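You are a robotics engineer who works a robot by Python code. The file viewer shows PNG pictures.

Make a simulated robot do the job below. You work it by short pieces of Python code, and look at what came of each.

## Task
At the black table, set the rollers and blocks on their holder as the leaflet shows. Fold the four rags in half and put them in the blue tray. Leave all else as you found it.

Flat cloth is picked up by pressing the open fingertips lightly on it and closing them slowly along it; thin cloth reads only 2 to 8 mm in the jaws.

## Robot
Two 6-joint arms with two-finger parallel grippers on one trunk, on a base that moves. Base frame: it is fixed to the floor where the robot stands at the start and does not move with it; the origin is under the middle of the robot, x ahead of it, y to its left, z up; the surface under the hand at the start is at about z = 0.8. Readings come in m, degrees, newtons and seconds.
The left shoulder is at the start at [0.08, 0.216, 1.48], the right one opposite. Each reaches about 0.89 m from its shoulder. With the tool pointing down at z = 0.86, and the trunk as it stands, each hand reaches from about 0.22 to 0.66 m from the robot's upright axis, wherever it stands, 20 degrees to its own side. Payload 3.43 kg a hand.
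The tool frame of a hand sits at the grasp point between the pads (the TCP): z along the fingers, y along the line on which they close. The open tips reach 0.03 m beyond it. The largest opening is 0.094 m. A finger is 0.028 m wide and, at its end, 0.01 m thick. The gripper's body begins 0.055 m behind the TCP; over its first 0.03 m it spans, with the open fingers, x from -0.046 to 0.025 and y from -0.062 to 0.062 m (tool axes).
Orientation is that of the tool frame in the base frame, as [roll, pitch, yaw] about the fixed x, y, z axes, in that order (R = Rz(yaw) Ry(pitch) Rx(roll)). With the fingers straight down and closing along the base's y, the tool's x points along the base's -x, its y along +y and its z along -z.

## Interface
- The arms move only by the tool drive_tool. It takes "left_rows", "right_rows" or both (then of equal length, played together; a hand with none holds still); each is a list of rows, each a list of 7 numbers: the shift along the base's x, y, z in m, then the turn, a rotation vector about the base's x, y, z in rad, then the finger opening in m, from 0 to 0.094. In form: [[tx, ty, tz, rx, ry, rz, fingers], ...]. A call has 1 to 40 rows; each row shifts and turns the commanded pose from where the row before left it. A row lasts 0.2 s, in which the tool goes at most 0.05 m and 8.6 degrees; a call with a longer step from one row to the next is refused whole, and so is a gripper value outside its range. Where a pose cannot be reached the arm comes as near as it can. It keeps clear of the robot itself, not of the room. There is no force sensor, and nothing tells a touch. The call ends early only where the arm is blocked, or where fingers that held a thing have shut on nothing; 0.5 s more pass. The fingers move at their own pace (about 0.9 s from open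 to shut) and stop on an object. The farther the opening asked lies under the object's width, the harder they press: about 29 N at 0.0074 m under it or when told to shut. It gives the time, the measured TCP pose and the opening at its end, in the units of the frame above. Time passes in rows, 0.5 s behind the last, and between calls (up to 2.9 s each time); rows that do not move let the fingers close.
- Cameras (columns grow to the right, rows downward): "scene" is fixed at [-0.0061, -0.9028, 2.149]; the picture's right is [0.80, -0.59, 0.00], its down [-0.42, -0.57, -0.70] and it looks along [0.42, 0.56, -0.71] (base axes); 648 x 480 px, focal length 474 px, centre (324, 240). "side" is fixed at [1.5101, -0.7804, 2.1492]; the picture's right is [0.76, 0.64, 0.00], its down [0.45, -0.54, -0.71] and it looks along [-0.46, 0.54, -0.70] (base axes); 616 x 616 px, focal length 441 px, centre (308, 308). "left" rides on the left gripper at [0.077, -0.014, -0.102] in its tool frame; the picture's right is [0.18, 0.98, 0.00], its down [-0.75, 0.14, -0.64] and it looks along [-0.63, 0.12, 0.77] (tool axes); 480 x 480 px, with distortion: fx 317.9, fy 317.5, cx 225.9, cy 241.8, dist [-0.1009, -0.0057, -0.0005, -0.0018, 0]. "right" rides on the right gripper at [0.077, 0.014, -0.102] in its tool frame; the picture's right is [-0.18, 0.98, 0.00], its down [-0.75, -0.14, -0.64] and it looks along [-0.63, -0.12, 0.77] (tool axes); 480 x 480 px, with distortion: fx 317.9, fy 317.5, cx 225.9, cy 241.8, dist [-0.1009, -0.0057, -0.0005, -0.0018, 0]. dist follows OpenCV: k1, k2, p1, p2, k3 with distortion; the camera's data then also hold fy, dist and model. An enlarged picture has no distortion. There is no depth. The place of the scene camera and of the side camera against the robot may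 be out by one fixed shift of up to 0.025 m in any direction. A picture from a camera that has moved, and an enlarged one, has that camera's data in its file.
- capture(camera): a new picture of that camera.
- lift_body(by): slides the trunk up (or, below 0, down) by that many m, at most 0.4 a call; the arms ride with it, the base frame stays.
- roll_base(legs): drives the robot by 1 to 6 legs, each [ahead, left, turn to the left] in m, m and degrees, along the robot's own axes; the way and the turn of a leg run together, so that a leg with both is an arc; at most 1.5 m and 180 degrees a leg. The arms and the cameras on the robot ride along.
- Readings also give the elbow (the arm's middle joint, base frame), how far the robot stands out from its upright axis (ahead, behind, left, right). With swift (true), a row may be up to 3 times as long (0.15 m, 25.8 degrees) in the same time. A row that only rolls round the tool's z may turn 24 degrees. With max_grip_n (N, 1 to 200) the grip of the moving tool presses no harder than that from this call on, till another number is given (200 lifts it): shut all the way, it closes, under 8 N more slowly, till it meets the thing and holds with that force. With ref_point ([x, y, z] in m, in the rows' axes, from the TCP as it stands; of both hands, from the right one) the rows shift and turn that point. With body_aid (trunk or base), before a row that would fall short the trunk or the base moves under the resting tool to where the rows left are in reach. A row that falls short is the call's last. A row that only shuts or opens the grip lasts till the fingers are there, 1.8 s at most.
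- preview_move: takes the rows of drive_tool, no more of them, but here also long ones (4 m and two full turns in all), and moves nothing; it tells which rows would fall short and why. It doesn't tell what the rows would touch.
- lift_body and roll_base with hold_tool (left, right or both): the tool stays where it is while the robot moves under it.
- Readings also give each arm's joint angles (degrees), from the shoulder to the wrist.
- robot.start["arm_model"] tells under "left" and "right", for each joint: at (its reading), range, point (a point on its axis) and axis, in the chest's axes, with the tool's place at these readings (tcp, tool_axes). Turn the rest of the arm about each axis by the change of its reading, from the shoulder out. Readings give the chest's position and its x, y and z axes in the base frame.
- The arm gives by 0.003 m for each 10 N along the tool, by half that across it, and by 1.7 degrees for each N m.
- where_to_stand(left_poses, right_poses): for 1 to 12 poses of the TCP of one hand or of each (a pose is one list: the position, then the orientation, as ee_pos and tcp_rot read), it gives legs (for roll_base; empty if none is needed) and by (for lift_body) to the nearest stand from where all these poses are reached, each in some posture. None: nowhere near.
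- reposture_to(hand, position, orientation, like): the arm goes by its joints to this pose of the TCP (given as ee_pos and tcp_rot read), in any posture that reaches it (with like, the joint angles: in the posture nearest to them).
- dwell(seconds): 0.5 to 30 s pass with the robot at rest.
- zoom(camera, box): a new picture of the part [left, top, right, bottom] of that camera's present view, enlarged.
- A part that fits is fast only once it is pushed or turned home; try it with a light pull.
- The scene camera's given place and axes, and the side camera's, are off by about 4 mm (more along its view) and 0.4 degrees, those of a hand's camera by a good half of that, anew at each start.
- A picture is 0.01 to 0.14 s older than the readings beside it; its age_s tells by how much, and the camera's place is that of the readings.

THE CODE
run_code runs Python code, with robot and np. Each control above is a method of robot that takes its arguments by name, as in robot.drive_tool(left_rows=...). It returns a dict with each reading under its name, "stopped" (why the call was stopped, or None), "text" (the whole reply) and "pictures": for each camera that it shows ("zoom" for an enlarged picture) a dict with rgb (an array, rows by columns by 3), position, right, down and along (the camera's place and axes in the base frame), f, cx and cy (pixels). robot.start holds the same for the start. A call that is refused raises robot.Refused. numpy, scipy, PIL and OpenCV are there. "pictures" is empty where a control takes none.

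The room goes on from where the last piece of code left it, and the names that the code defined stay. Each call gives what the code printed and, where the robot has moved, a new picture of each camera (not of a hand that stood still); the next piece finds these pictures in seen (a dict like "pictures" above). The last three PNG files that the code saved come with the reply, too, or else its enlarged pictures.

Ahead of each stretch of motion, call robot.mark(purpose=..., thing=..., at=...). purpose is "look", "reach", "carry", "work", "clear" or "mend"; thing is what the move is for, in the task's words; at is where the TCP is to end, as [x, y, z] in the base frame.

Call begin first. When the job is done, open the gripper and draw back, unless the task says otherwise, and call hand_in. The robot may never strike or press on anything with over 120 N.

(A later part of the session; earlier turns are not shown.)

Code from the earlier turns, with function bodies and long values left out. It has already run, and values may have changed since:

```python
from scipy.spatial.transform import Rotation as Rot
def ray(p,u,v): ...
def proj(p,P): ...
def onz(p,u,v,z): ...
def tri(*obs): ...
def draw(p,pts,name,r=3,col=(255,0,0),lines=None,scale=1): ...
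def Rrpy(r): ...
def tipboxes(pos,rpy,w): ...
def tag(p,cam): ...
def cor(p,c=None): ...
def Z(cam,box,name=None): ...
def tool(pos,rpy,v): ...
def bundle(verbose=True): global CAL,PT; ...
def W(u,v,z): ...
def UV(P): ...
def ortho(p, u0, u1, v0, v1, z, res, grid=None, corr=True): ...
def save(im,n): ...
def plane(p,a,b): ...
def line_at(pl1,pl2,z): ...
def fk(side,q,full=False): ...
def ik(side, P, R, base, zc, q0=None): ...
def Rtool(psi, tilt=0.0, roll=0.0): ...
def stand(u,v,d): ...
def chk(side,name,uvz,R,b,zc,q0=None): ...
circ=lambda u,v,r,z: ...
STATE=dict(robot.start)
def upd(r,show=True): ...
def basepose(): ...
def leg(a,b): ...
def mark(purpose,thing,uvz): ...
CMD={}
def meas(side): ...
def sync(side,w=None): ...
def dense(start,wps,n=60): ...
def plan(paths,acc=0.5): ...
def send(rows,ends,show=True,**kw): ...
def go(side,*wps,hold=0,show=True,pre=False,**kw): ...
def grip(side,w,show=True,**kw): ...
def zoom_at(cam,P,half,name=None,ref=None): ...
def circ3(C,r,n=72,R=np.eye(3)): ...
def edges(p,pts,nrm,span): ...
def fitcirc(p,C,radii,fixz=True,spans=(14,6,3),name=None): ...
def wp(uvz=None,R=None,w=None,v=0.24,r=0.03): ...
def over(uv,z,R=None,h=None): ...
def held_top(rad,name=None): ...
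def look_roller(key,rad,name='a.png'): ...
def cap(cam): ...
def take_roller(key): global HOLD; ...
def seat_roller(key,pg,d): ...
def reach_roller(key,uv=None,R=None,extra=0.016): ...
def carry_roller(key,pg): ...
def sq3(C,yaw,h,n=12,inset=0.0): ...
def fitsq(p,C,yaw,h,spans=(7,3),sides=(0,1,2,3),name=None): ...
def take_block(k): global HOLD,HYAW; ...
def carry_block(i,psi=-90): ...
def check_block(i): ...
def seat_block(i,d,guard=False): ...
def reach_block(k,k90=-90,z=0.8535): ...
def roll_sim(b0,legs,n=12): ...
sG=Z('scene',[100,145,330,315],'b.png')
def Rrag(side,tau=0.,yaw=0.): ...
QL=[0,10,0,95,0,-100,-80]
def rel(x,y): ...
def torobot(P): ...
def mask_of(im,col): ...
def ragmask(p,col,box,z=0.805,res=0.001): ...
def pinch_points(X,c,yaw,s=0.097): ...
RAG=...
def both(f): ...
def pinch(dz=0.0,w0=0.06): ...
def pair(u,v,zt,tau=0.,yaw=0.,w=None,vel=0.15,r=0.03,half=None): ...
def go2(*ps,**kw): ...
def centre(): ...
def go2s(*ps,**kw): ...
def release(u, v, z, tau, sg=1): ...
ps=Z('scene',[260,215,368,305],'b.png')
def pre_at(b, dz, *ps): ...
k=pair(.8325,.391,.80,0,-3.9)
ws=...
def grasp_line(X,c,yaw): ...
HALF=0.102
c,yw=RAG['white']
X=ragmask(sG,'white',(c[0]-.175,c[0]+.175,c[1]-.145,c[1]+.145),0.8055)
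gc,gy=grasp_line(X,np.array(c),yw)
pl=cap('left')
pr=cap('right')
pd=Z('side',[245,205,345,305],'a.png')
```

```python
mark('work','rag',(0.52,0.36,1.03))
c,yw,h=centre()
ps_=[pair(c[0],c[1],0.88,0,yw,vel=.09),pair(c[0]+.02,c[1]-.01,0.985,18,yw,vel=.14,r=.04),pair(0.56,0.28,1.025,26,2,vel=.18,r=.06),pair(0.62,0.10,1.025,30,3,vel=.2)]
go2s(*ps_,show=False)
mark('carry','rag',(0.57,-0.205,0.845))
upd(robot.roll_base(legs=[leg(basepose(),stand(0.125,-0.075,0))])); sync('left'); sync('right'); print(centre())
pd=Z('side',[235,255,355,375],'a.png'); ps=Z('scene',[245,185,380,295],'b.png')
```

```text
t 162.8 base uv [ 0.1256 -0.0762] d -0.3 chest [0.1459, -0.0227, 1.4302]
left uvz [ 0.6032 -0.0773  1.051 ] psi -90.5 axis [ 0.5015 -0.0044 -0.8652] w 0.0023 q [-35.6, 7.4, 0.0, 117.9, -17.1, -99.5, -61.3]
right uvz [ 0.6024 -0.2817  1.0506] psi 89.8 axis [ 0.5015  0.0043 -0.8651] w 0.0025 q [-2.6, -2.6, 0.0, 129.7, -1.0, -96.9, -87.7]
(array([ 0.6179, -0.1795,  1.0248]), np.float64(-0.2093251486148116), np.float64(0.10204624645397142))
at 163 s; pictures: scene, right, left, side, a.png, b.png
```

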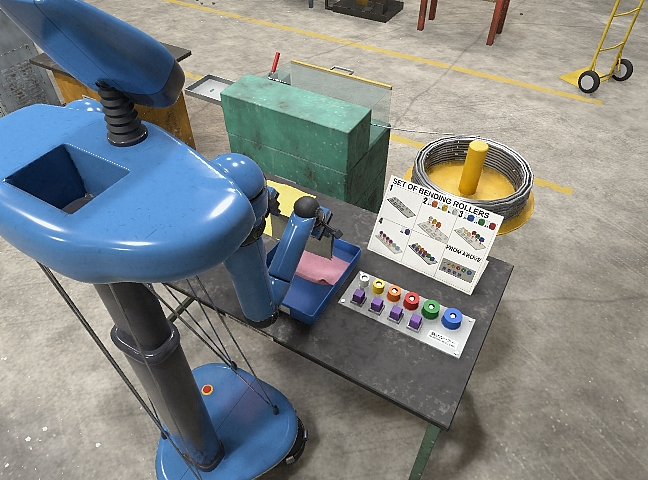

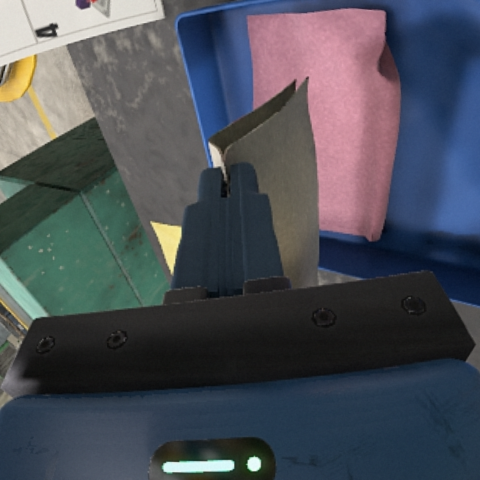

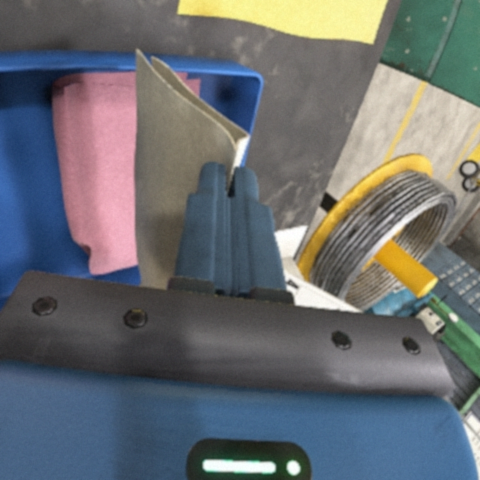

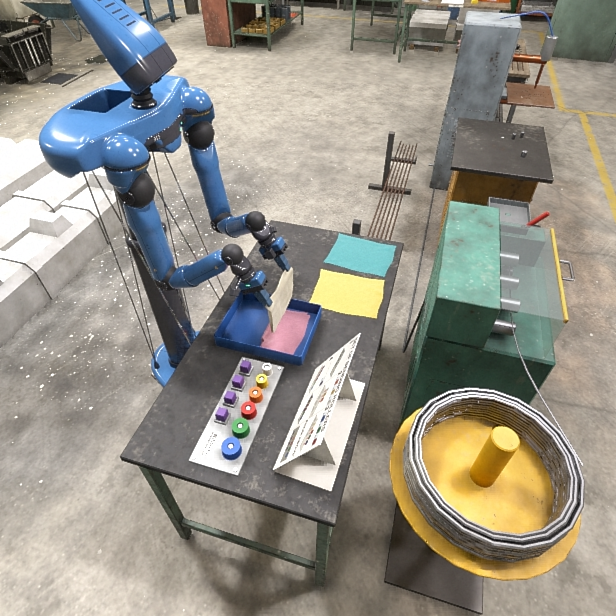

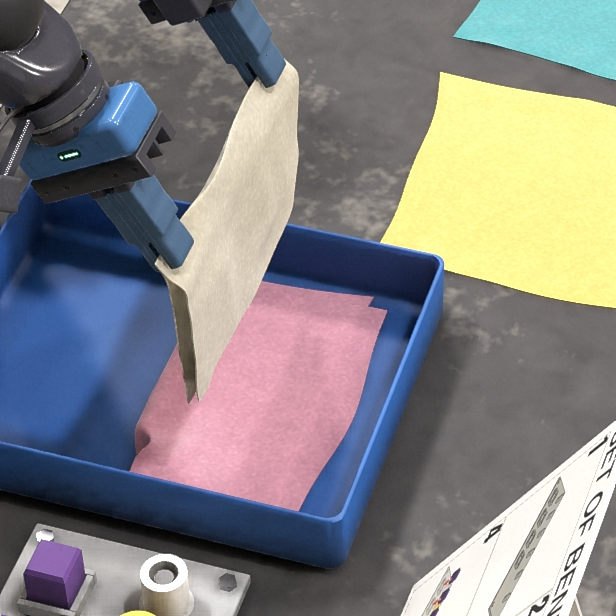

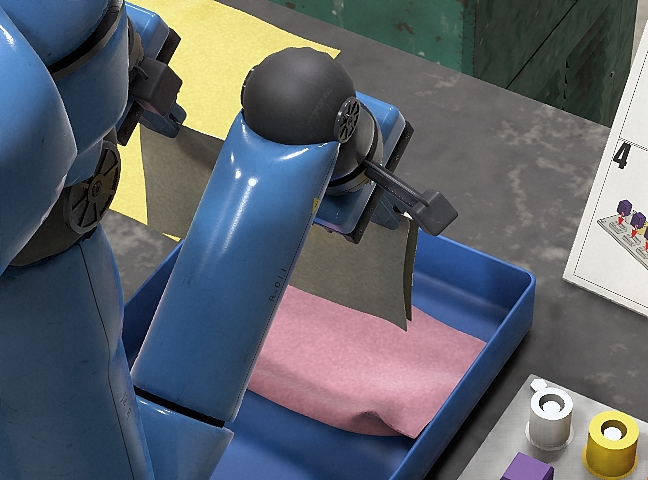

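```python
a=Z('right',[235,0,415,130],'a.png'); b=Z('left',[40,60,210,290],'b.png')
save(np.hstack([ortho(p,0.54,0.76,-0.36,-0.05,0.81,0.0006,0.02) for p in (cap('right'),cap('left'))]),'c.png')
pr=cap('right'); pl=cap('left')
for o in ([(ps,407,331),(pd,192,403),(pr,309,76)],[(ps,412,322),(pd,198,401),(pr,297,79)],[(ps,181,240),(pl,137,49)]):
    X,e=tri(*[(cor(p),u,v) for p,u,v in o]); print(UV(X),np.round(e,4))
```

```text
[ 0.6242 -0.2968  0.8893] [0.0004 0.0016 0.0019]
[ 0.6305 -0.2976  0.8952] [0.0005 0.0006 0.0006]
[ 0.6357 -0.0578  0.8574] [0.0083 0.0083]
at 163 s; pictures: a.png, b.png, c.png
```

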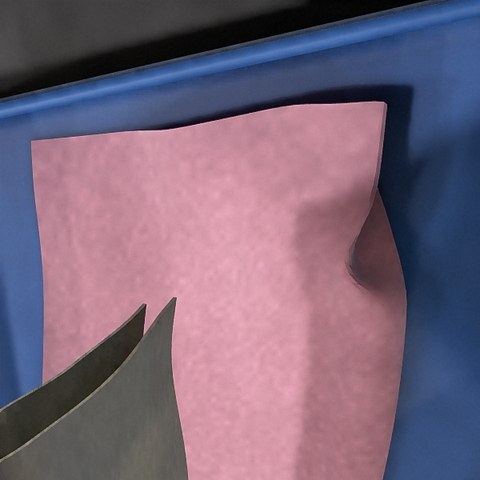

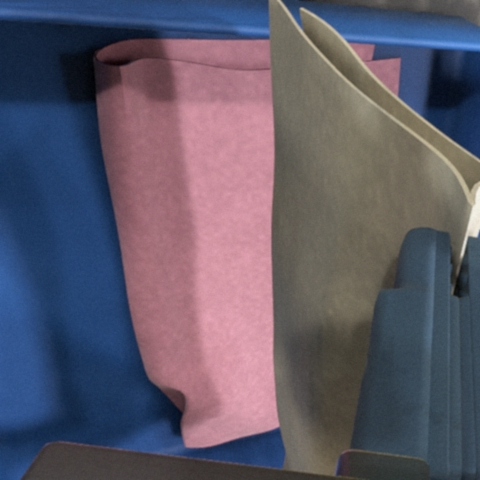

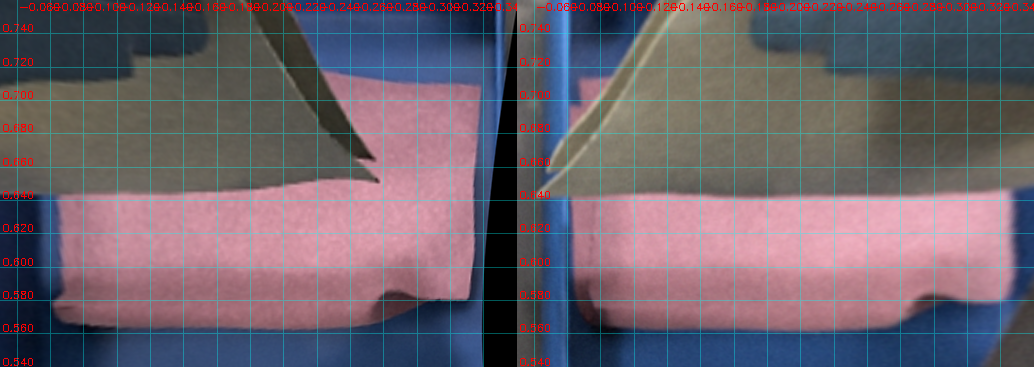

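```python
V0=-0.208
def lay(u_end,z_end,z_touch,v=None,L=0.132):
    v=V0 if v is None else v; u0=u_end+L
    go2s(pair(u0+.002,v,z_touch+0.06,32,vel=.12,r=.03),pair(u0,v,z_touch+0.01,35,vel=.08,r=.015),pair(u0-.04,v,z_touch-0.028,37,vel=.08),pair(u_end+.036,v,z_end+0.032,40,vel=.08),pair(u_end,v,z_end,42,vel=.06))
lay(0.562,0.830,0.946)
pd=Z('side',[225,270,335,380],'a.png'); ps=Z('scene',[260,215,368,305],'b.png')
```

```text
t 167.3 base uv [ 0.1256 -0.0761] d -0.3 chest [0.1447, -0.0209, 1.4302]
left uvz [ 0.5409 -0.1039  0.8519] psi -89.9 axis [ 0.6691 -0.004  -0.7431] w 0.0023 q [-50.4, -6.0, 0.0, 91.5, -36.0, -61.1, -28.3]
right uvz [ 0.5413 -0.3085  0.8527] psi 90.0 axis [ 0.6678  0.0013 -0.7443] w 0.0025 q [4.4, -23.2, 0.0, 105.9, 4.8, -41.0, -96.9]
  err mm [-0.9969  2.0864 -0.3943] deg [-0.4    -0.0003  0.1   ]
  err mm [-0.6551  1.4801  0.4057] deg [0.1    0.1    0.0001]
at 167 s; pictures: scene, right, left, side, a.png, b.png
```

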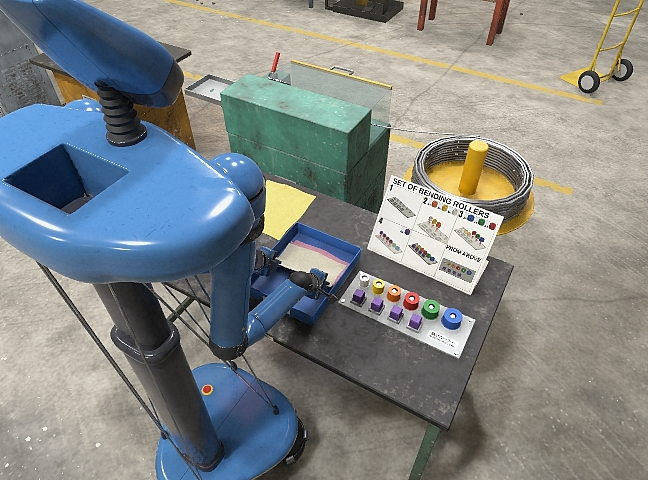

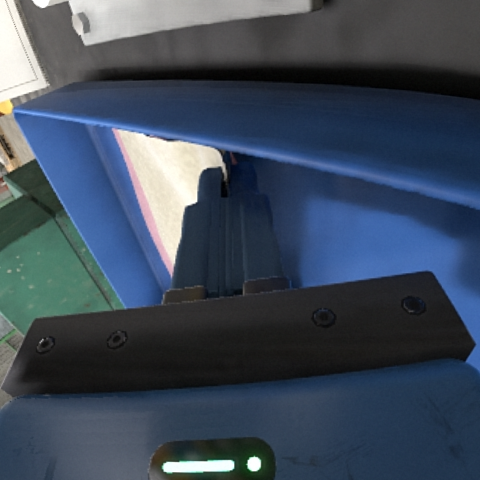

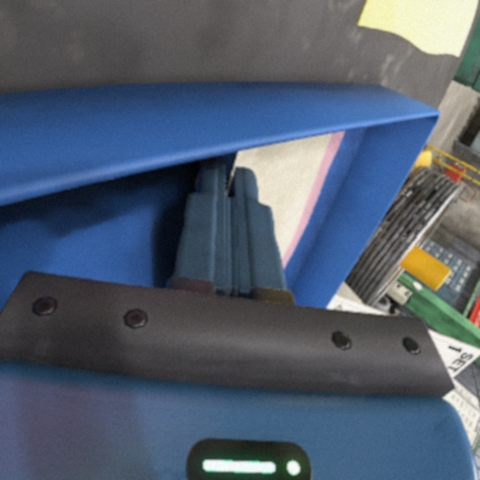

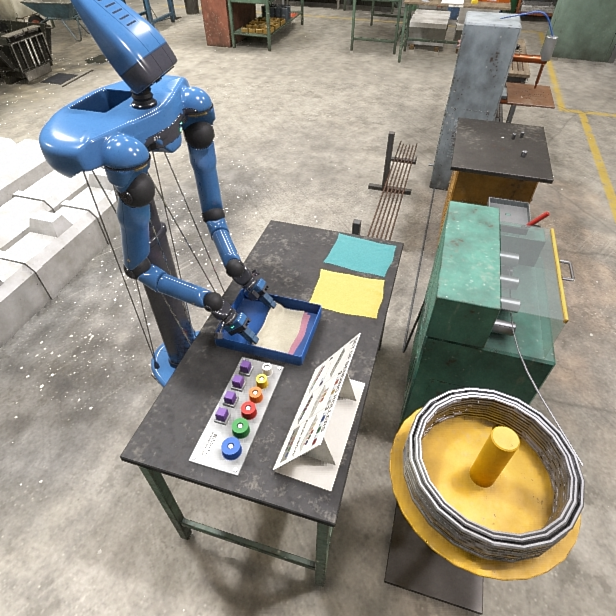

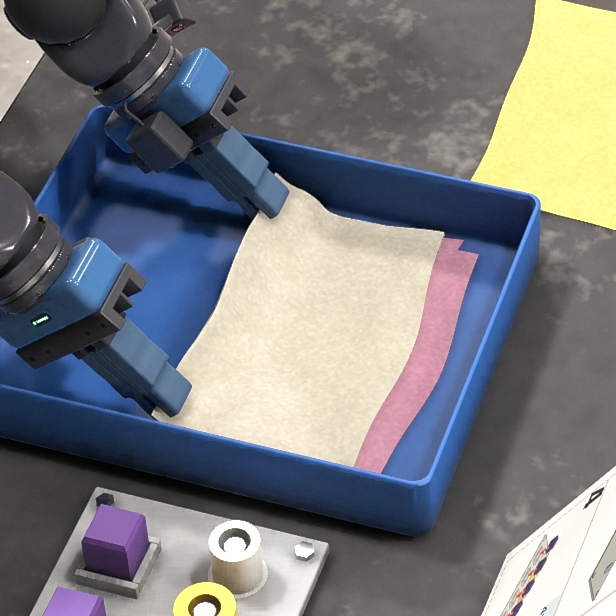

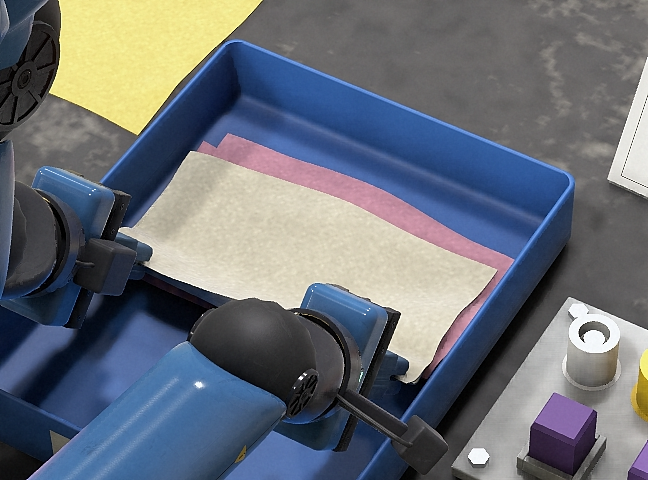

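```python
mark('clear','rag',(0.52,-0.2,0.94))
release(0.562,V0,0.830,42)
go2s(pair(0.530,V0,0.860,42,w=0.02,vel=.07,r=.012),pair(0.535,V0+0.01,0.91,36,w=0.03,vel=.15,r=.03),pair(0.76,-0.078,0.905,25,w=0.052,vel=.22),show=False)
c,yw=RAG['yellow']; X=ragmask(sG,'yellow',(c[0]-.175,c[0]+.175,c[1]-.145,c[1]+.145),0.8055); gc,gy=grasp_line(X,np.array(c),yw); print(gc,gy)
mark('reach','rag',(gc[0],gc[1],0.83))
upd(robot.roll_base(legs=[leg(basepose(),stand(0.137,0.10,0))])); sync('left'); sync('right'); print(centre())
pd=Z('side',[225,270,335,380],'a.png'); ps=Z('scene',[260,215,368,305],'b.png')
for dz in (-0.15,-0.17,-0.19):
    print(dz,pre_at(basepose(),dz,pair(*centre()[0],25),pair(gc[0],gc[1],.84,0,gy),pair(gc[0],gc[1],.797,0,gy)))
```

```text
width 0.25534897792748656 points [array([0.8291, 0.2002]), array([ 0.8339, -0.0038])]
[0.8315 0.0982] 1.3642205054007357
t 173.4 base uv [0.1376 0.1059] d -0.2 chest [0.0846, 0.1516, 1.4302]
left uvz [0.7599 0.2079 0.9321] psi -90.1 axis [ 0.4258 -0.0039 -0.9048] w 0.0511 q [-13.6, 18.2, 0.0, 82.1, -5.8, -75.8, -76.1]
right uvz [0.7602 0.0043 0.9325] psi 90.1 axis [ 0.421  -0.0008 -0.907 ] w 0.0517 q [-14.3, 18.8, 0.0, 81.4, -6.1, -75.9, -75.7]
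(array([0.7728, 0.1061, 0.9051]), np.float64(0.028172868735368534), np.float64(0.10174500463212578))
-0.15 every row is in reach
-0.17 every row is in reach
-0.19 every row is in reach
at 173 s; pictures: scene, right, left, side, a.png, b.png
```

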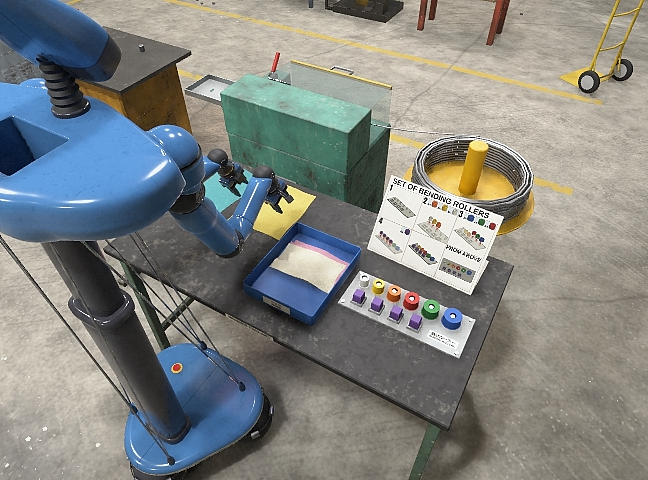

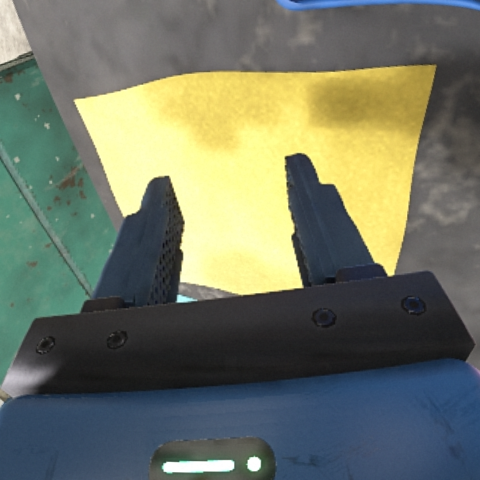

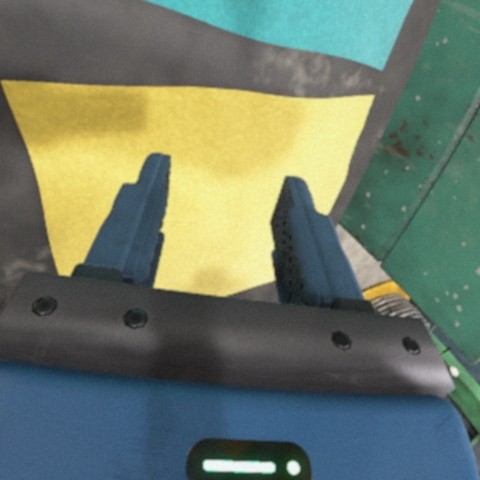

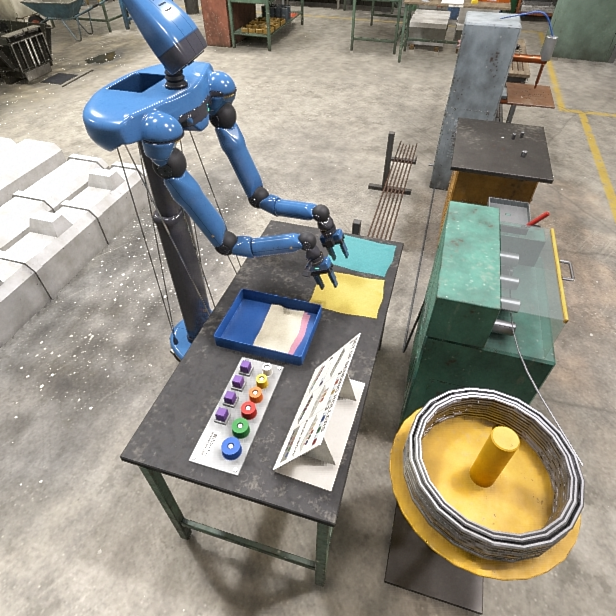

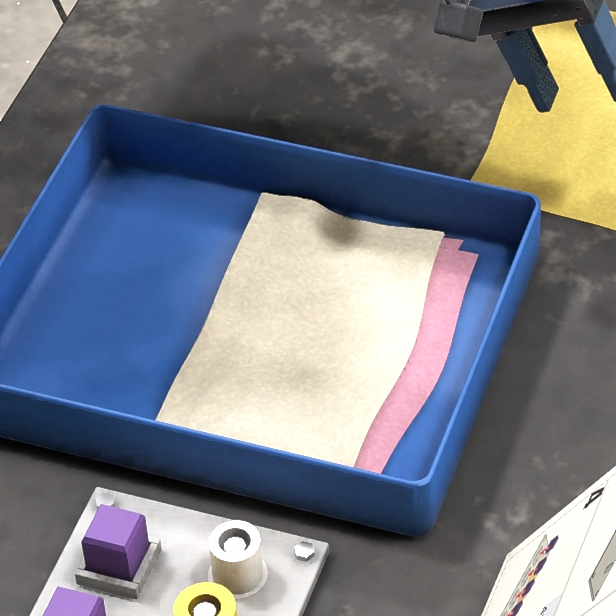

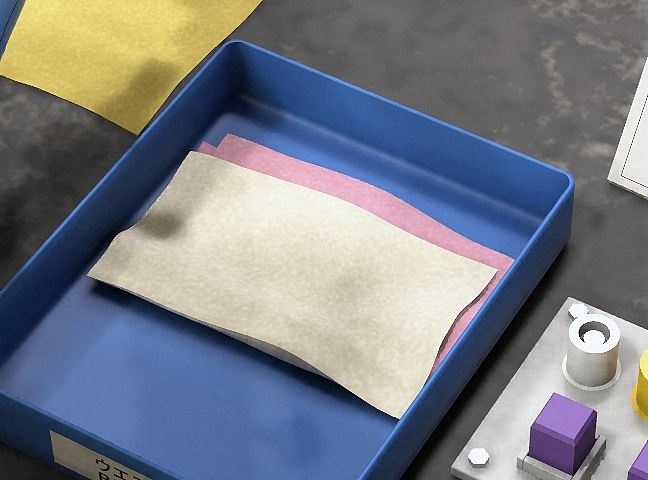

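```python
pr=cap('right'); pl=cap('left')
for p,x in ((pr,(74,99)),(pr,(437,65)),(pl,(1,80)),(pl,(375,95))): print(UV(onz(cor(p),*x,0.804)))
upd(robot.lift_body(by=-0.18,hold_tool='both')); sync('left'); sync('right')
go2s(pair(gc[0],gc[1],0.84,0,gy,vel=.15,r=.015),pair(gc[0],gc[1],0.81,0,gy,vel=.08))
```

```text
[ 0.9824 -0.0202  0.804 ]
[ 0.6833 -0.0268  0.804 ]
[0.6751 0.2245 0.804 ]
[0.9752 0.2307 0.804 ]
t 176.7 base uv [0.1375 0.1056] d -0.2 chest [0.0851, 0.1498, 1.25]
left uvz [0.7602 0.2063 0.9335] psi -90.1 axis [ 0.4258 -0.0023 -0.9048] w 0.0511 q [-13.6, 27.4, 0.0, 102.2, -5.9, -104.9, -79.0]
right uvz [0.7602 0.0029 0.9328] psi 90.1 axis [ 0.4226  0.0007 -0.9063] w 0.0517 q [-14.4, 27.8, 0.0, 101.5, -6.1, -104.8, -78.8]
t 178.8 base uv [0.1375 0.1056] d -0.2 chest [0.085, 0.1498, 1.25]
left uvz [0.8281 0.2002 0.8391] psi -88.7 axis [-0. -0. -1.] w 0.0511 q [-10.8, 50.0, 0.0, 46.4, 0.0, -96.4, -77.7]
right uvz [ 0.8334 -0.0041  0.8401] psi 91.4 axis [-0.0036  0.0034 -1.    ] w 0.0517 q [-10.1, 51.6, 0.0, 43.6, 0.2, -95.3, -81.5]
  err mm [-0.9774  0.0197 -0.9   ] deg [-0.      0.     -0.0642]
  err mm [-0.5802 -0.3814  0.1   ] deg [0.1951 0.2048 0.0361]
at 179 s; pictures: scene, right, left, side
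```

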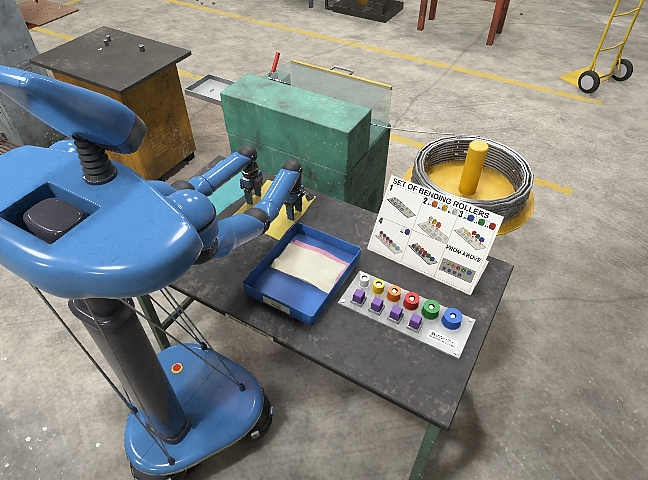

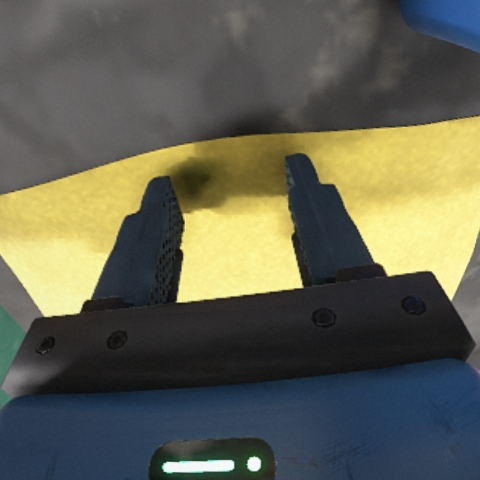

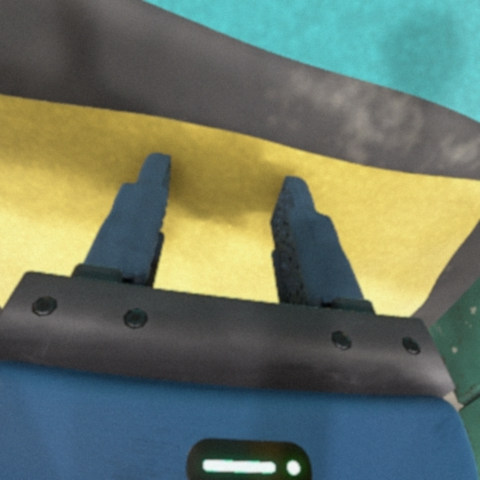

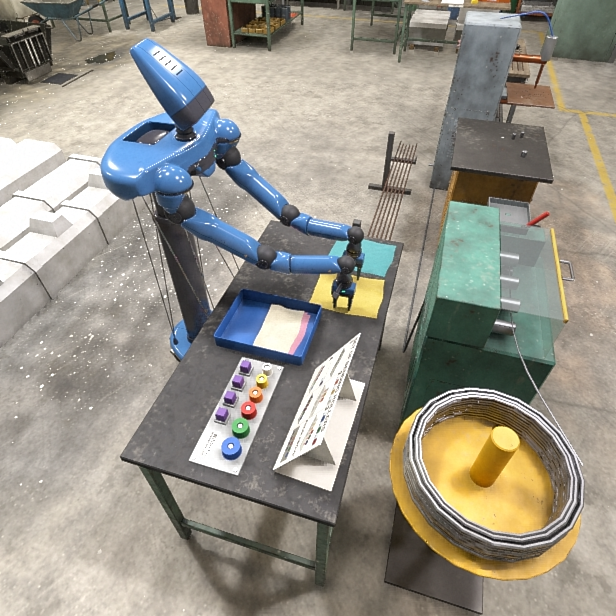

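```python
go2s(pair(gc[0]+.0007,gc[1],0.7993,0,gy,vel=.03))
e=[meas(s)[0][2]-CMD[s][0][2] for s in ('left','right')]; print(e)
assert min(e)>0.001
mark('work','rag',(gc[0],gc[1],0.83))
r=pinch(0,0.052)
pd=Z('side',[295,240,395,340],'a.png')
save(np.hstack([ortho(p,0.65,1.0,-0.05,0.26,0.804,0.0008,0.02) for p in (pd,cap('right'),cap('left'))]),'b.png')
```

```text
t 179.6 base uv [0.1374 0.1056] d -0.2 chest [0.0833, 0.1489, 1.2502]
left uvz [0.8285 0.2001 0.8315] psi -88.7 axis [ 0.0035  0.0001 -1.    ] w 0.0511 q [-10.8, 50.5, 0.0, 43.9, 0.0, -94.3, -77.7]
right uvz [ 0.8339 -0.0042  0.832 ] psi 91.4 axis [ 0.0017  0.0035 -1.    ] w 0.0517 q [-10.1, 52.1, 0.0, 40.9, 0.1, -92.9, -81.5]
  err mm [-1.2707 -0.0481  2.2   ] deg [ 0.0046 -0.1999 -0.0642]
  err mm [-0.7419 -0.3974  2.7   ] deg [ 0.2024 -0.0951  0.0356]
[np.float64(0.0021999999999999797), np.float64(0.0026999999999999247)]
t 183.8 base uv [0.1375 0.1056] d -0.2 chest [0.0838, 0.1493, 1.25]
left uvz [0.8295 0.1998 0.8316] psi -88.5 axis [ 0.0035 -0.0017 -1.    ] w 0.0023 q [-10.8, 50.5, 0.0, 44.0, 0.0, -94.3, -77.5]
right uvz [ 0.8342 -0.0039  0.8319] psi 91.3 axis [ 0.0017  0.     -1.    ] w 0.0025 q [-10.2, 52.0, 0.0, 41.1, -0.1, -93.0, -81.3]
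  err mm [-0.3138 -0.3551  2.38  ] deg [-0.095  -0.2024  0.136 ]
  err mm [-0.399  -0.1103  2.68  ] deg [ 0.0023 -0.1    -0.0642]
at 184 s; pictures: scene, right, left, side, a.png, b.png
```

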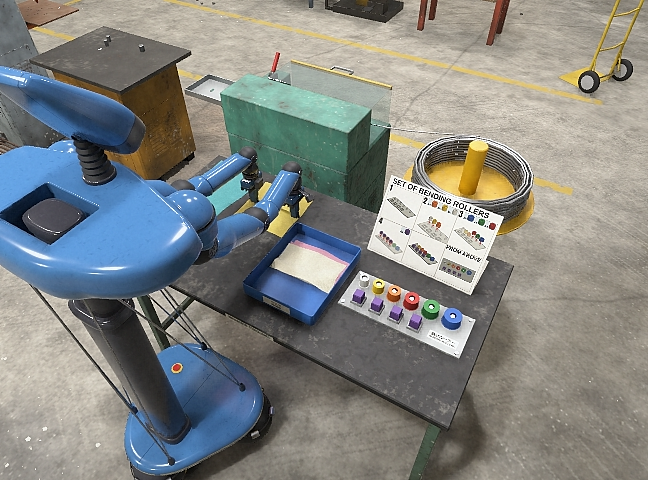

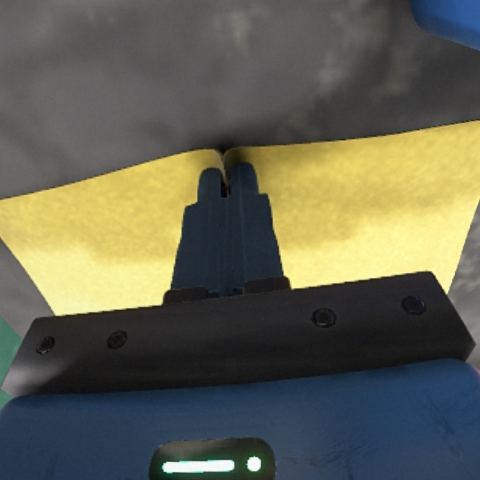

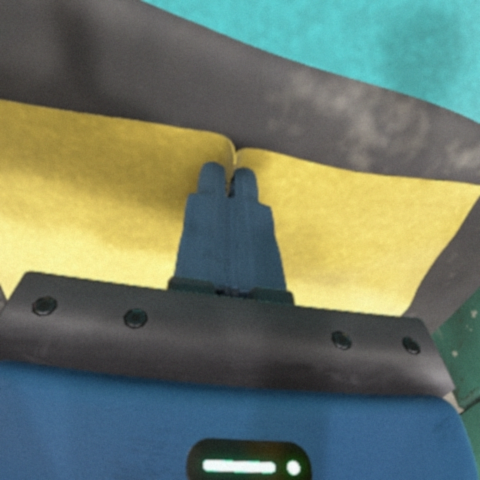

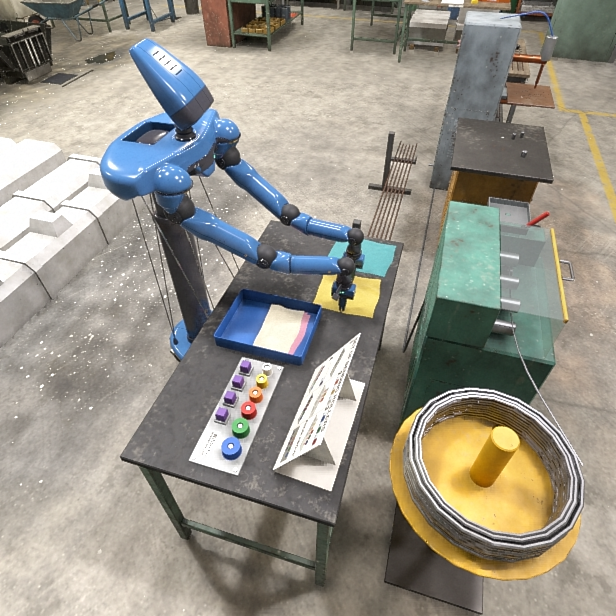

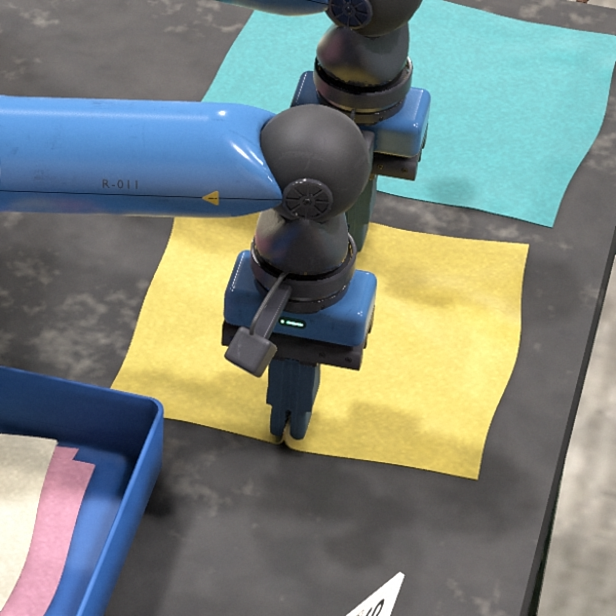

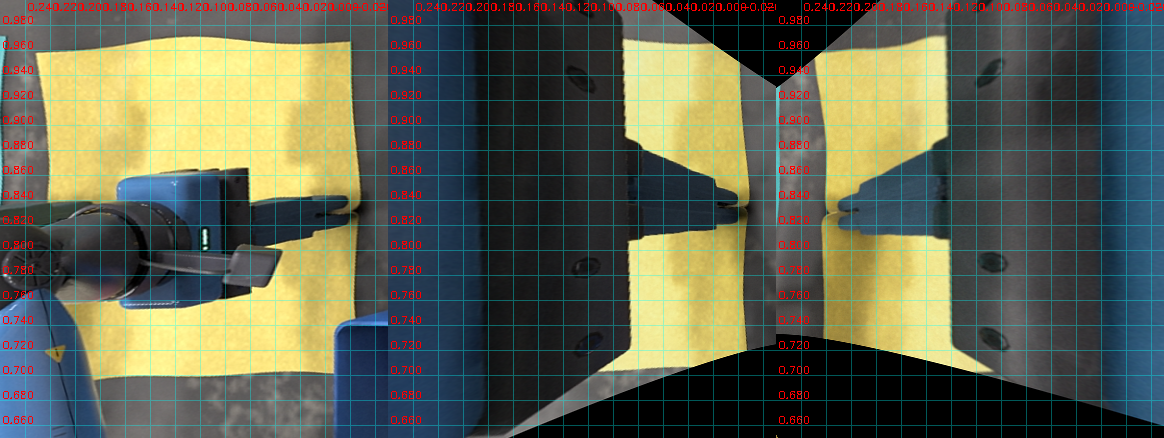

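```python
mark('work','rag',(gc[0],gc[1],1.01))
upd(robot.lift_body(by=0.18),show=False); sync('left'); sync('right'); print(centre(),STATE['left_width'],STATE['right_width'])
mark('carry','rag',(0.53,-0.208,0.855))
go2s(pair(0.77,0.07,1.025,18,0,vel=.15,r=.04),pair(0.69,-0.025,1.025,30,0,vel=.18),show=False)
upd(robot.roll_base(legs=[leg(basepose(),stand(0.125,-0.075,0))])); sync('left'); sync('right'); print(centre())
pd=Z('side',[235,255,355,375],'a.png'); ps=Z('scene',[245,185,380,295],'b.png')
```

```text
(array([0.8316, 0.0982, 0.9786]), np.float64(1.5772132403342096), np.float64(0.10233532643002213)) 0.0023 0.0025
t 191.2 base uv [ 0.1229 -0.0772] d -0.2 chest [0.146, -0.0224, 1.4297]
left uvz [ 0.6628 -0.1039  1.0509] psi -90.2 axis [ 0.5015 -0.0018 -0.8652] w 0.0023 q [-34.1, 16.6, 0.0, 105.1, -16.3, -95.8, -61.5]
right uvz [ 0.6627 -0.3073  1.0509] psi 90.4 axis [ 0.4985  0.0035 -0.8669] w 0.0025 q [2.1, 6.3, 0.0, 119.4, 1.2, -95.9, -92.1]
(array([ 0.6778, -0.2056,  1.0249]), np.float64(-0.06079322104675436), np.float64(0.10163263936364772))
at 192 s; pictures: scene, right, left, side, a.png, b.png
```

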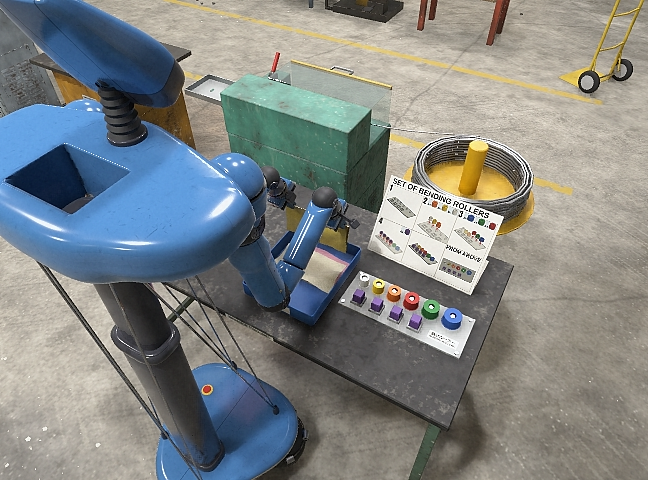

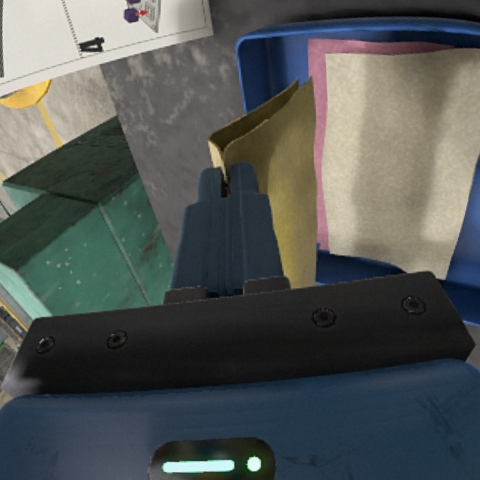

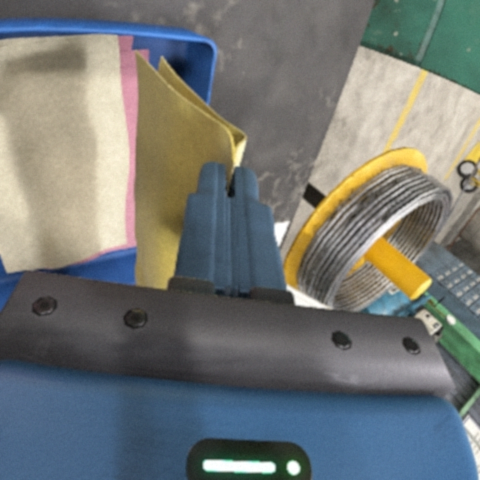

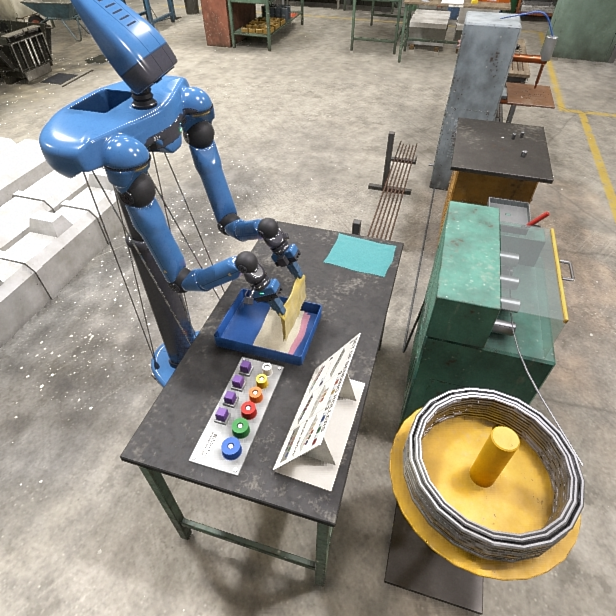

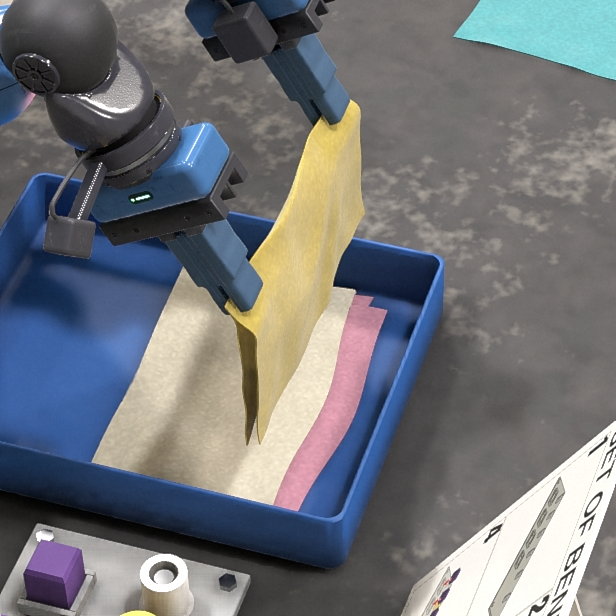

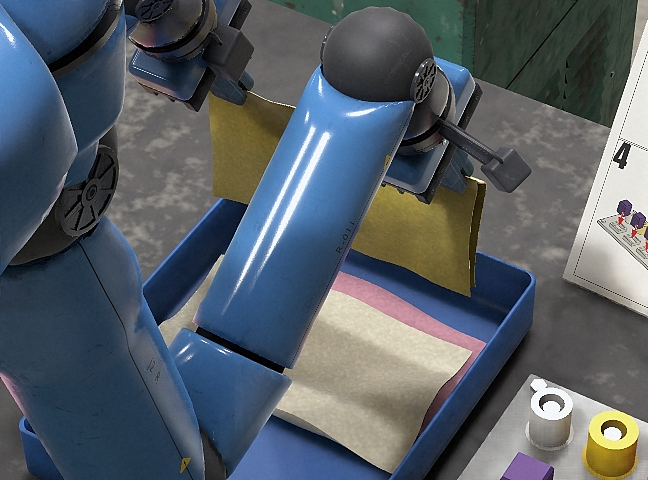

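```python
for nm,o in dict(fold_l=[(Z('scene',[260,215,368,305]),87,276),(Z('side',[225,270,335,380]),262,193)]).items():
    X,e=tri(*[(cor(p),u,v) for p,u,v in o]); print(nm,UV(X),e)
V0=-0.210
lay(0.545,0.835,0.951)
pd=Z('side',[225,270,335,380],'a.png'); ps=Z('scene',[260,215,368,305],'b.png')
```

```text
fold_l [ 0.5401 -0.0812  0.8192] [0.00022223630272563558, 0.00022223630272555405]
t 196.2 base uv [ 0.1229 -0.0769] d -0.1 chest [0.1451, -0.021, 1.4297]
left uvz [ 0.5247 -0.1063  0.8571] psi -90.1 axis [ 0.6691 -0.0038 -0.7431] w 0.0023 q [-53.1, -7.4, 0.0, 94.0, -36.6, -63.3, -26.8]
right uvz [ 0.5243 -0.311   0.8573] psi 90.1 axis [ 0.6652  0.0025 -0.7466] w 0.0025 q [5.7, -26.1, 0.0, 108.7, 6.0, -41.2, -98.8]
  err mm [-0.2132  1.6506 -0.1943] deg [-0.2     0.0002 -0.1   ]
  err mm [-0.633   1.0483  0.0057] deg [0.0997 0.3001 0.1003]
at 196 s; pictures: scene, right, left, side, a.png, b.png
```

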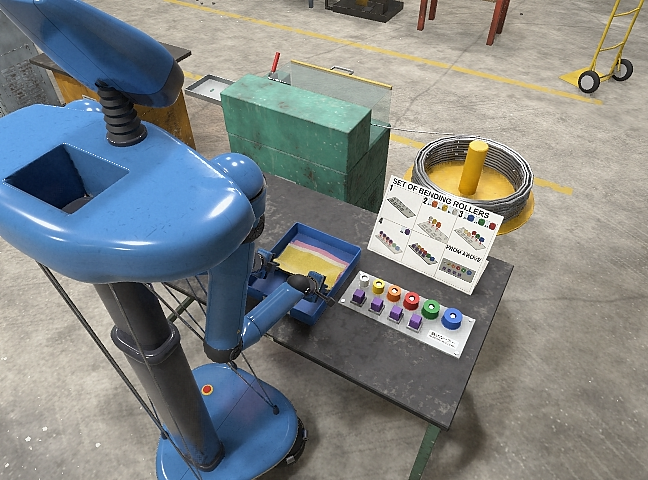

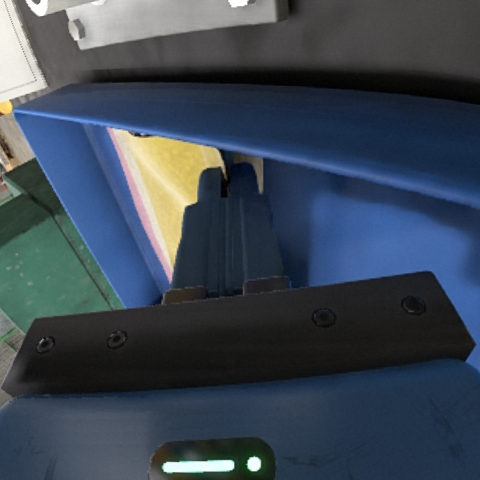

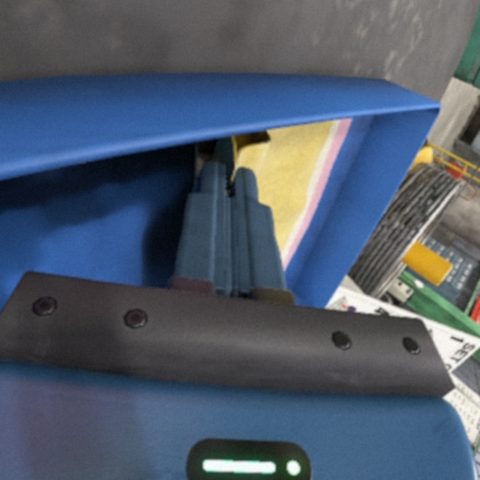

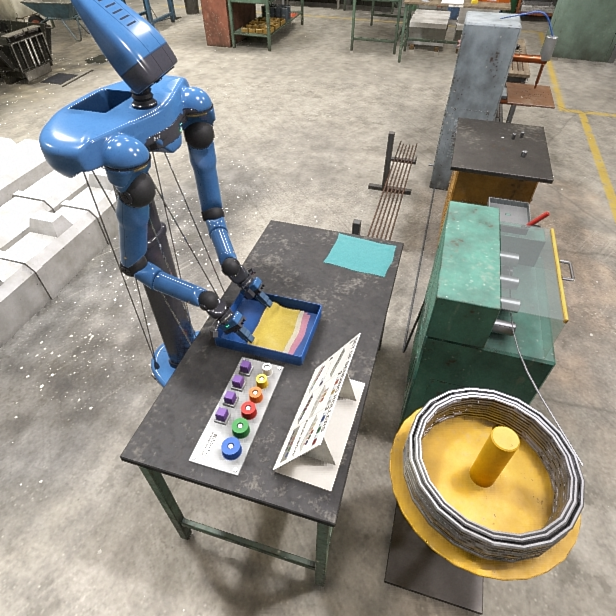

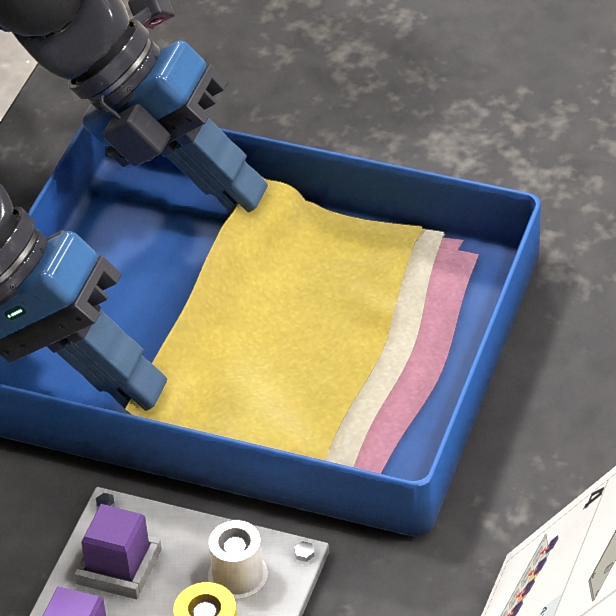

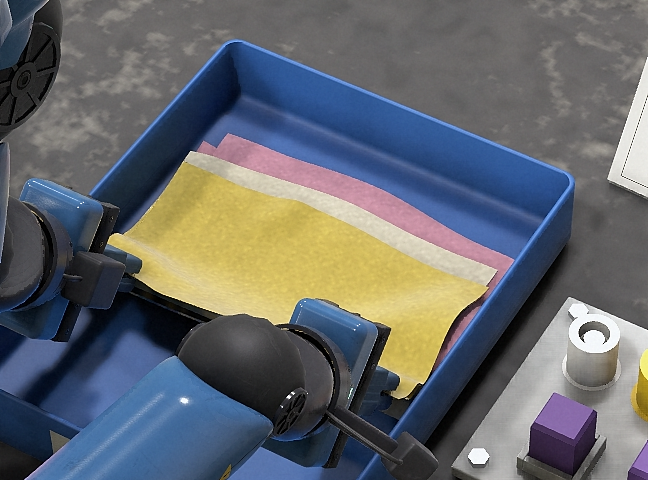

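```python
c,yw=RAG['teal']; X=ragmask(sG,'teal',(c[0]-.175,c[0]+.175,c[1]-.145,c[1]+.145),0.8055); gc,gy=grasp_line(X,np.array(c),yw); print(gc,gy)
for b,zc in [((0.14,0.18,7.5),1.18),((0.14,0.18,7.5),1.20),((0.135,0.175,8),1.18)]:
    for k in (pair(0.80,gc[1],.895,28,gy),pair(gc[0],gc[1],.83,0,gy),pair(gc[0],gc[1],.799,0,gy)):
        for s in k:
            q,e=ik(s,k[s]['p'],k[s]['R'],stand(*b),zc,QL); print(b,zc,s,np.round(q),round(e,1),'elbow z %.3f'%(fk(s,q,True)[2][3][2]+zc))
    print(pre_at(stand(*b),zc-1.43,pair(0.62,gc[1]-.1,1.0+zc-1.43,35,gy),pair(0.80,gc[1],.895,28,gy),pair(gc[0],gc[1],.83,0,gy),pair(gc[0],gc[1],.797,0,gy)))
```

```text
width 0.2540963785668003 points [array([0.8397, 0.4889]), array([0.8241, 0.2855])]
[0.8319 0.3872] -4.371763186325
(0.14, 0.18, 7.5) 1.18 left [   3.   38.    0.   93.    7. -104. -101.] 0.0 elbow z 0.919
(0.14, 0.18, 7.5) 1.18 right [ -29.   41.    0.   87.  -18. -106.  -58.] 0.0 elbow z 0.933
(0.14, 0.18, 7.5) 1.18 left [  -0.   61.    0.   40.   -0. -101. -102.] 0.0 elbow z 1.039
(0.14, 0.18, 7.5) 1.18 right [ -21.   61.    0.   40.    0. -101.  -57.] 0.0 elbow z 1.039
(0.14, 0.18, 7.5) 1.18 left [  -0.   61.    0.   35.   -0.  -96. -102.] 0.0 elbow z 1.036
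(0.14, 0.18, 7.5) 1.18 right [-21.  61.   0.  35.   0. -96. -57.] 0.0 elbow z 1.036
every row is in reach
(0.14, 0.18, 7.5) 1.2 left [   3.   37.    0.   93.    7. -102. -102.] 0.0 elbow z 0.931
(0.14, 0.18, 7.5) 1.2 right [ -29.   40.    0.   86.  -18. -103.  -57.] 0.0 elbow z 0.945
(0.14, 0.18, 7.5) 1.2 left [  -0.   61.    0.   37.   -0.  -98. -102.] 0.0 elbow z 1.057
(0.14, 0.18, 7.5) 1.2 right [-21.  61.   0.  37.   0. -98. -57.] 0.0 elbow z 1.057
(0.14, 0.18, 7.5) 1.2 left [  -0.   61.    0.   31.   -0.  -92. -102.] 0.0 elbow z 1.058
(0.14, 0.18, 7.5) 1.2 right [-21.  61.   0.  31.   0. -92. -57.] 0.0 elbow z 1.059
every row is in reach
(0.135, 0.175, 8) 1.18 left [   3.   39.    0.   91.    7. -103. -102.] 0.0 elbow z 0.923
(0.135, 0.175, 8) 1.18 right [ -28.   42.    0.   86.  -18. -105.  -58.] 0.0 elbow z 0.936
(0.135, 0.175, 8) 1.18 left [  -0.   64.    0.   34.   -0.  -98. -102.] 0.0 elbow z 1.056
(0.135, 0.175, 8) 1.18 right [-20.  63.   0.  36.   0. -99. -57.] 0.0 elbow z 1.049
(0.135, 0.175, 8) 1.18 left [  -0.   64.    0.   28.   -0.  -92. -102.] 0.0 elbow z 1.058
(0.135, 0.175, 8) 1.18 right [-20.  63.   0.  31.   0. -94. -57.] 0.0 elbow z 1.049
every row is in reach
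at 196 s; pictures: scene, side
```

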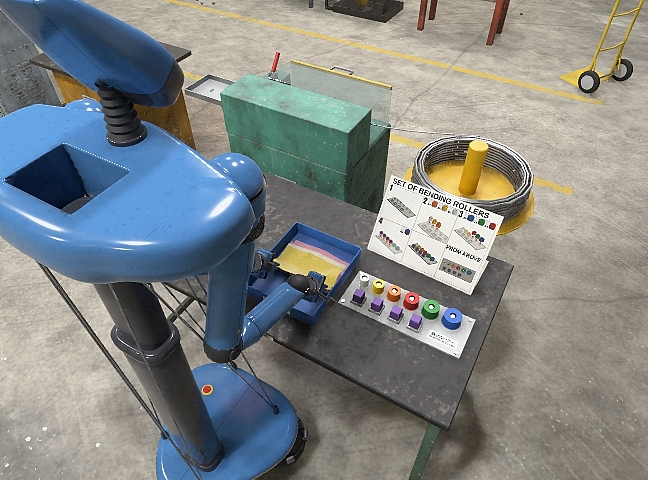

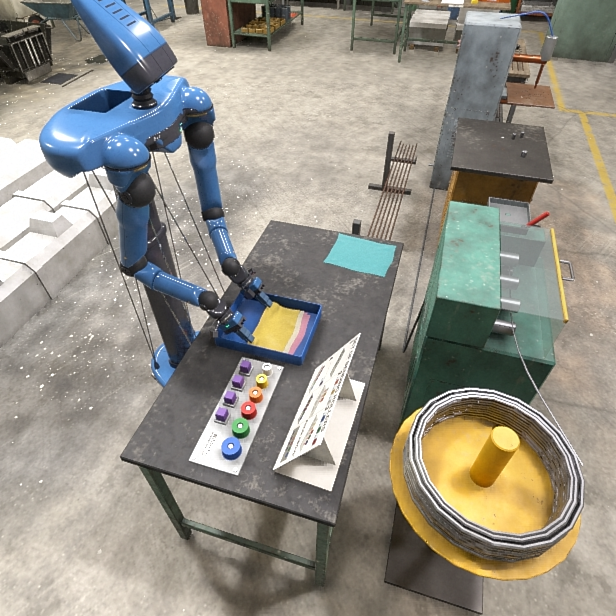

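```python
mark('clear','rag',(0.51,-0.2,0.94))
release(0.545,V0,0.835,42)
go2s(pair(0.516,V0,0.864,41,w=0.02,vel=.07,r=.012),pair(0.525,V0+0.01,0.915,35,w=0.03,vel=.15,r=.03),pair(0.804,0.041,0.905,28,-12,w=0.052,vel=.22),show=False)
mark('reach','rag',(gc[0],gc[1],0.83))
upd(robot.roll_base(legs=[leg(basepose(),stand(0.14,0.178,7.5))])); sync('left'); sync('right'); print(centre())
pd=Z('side',[225,270,335,380],'a.png'); ps=Z('scene',[260,215,368,305],'b.png')
for dz in (-0.23,-0.25):
    print(dz,pre_at(basepose(),dz,pair(*centre()[0],28,gy),pair(gc[0],gc[1],.83,0,gy),pair(gc[0],gc[1],.797,0,gy)))
```

```text
t 202.8 base uv [0.1378 0.1791] d 7.4 chest [0.0569, 0.2222, 1.4296]
left uvz [0.7925 0.4895 0.9306] psi -94.7 axis [ 0.469  -0.0432 -0.8821] w 0.0515 q [3.2, 26.2, 0.0, 69.0, 7.8, -68.1, -106.4]
right uvz [0.7759 0.286  0.9313] psi 85.5 axis [ 0.4692 -0.0416 -0.8821] w 0.0515 q [-28.9, 30.8, 0.0, 61.4, -19.1, -71.3, -46.5]
(array([0.7983, 0.3865, 0.9045]), np.float64(-4.66550935453764), np.float64(0.10204032917698234))
-0.23 every row is in reach
-0.25 every row is in reach
at 203 s; pictures: scene, right, left, side, a.png, b.png
```

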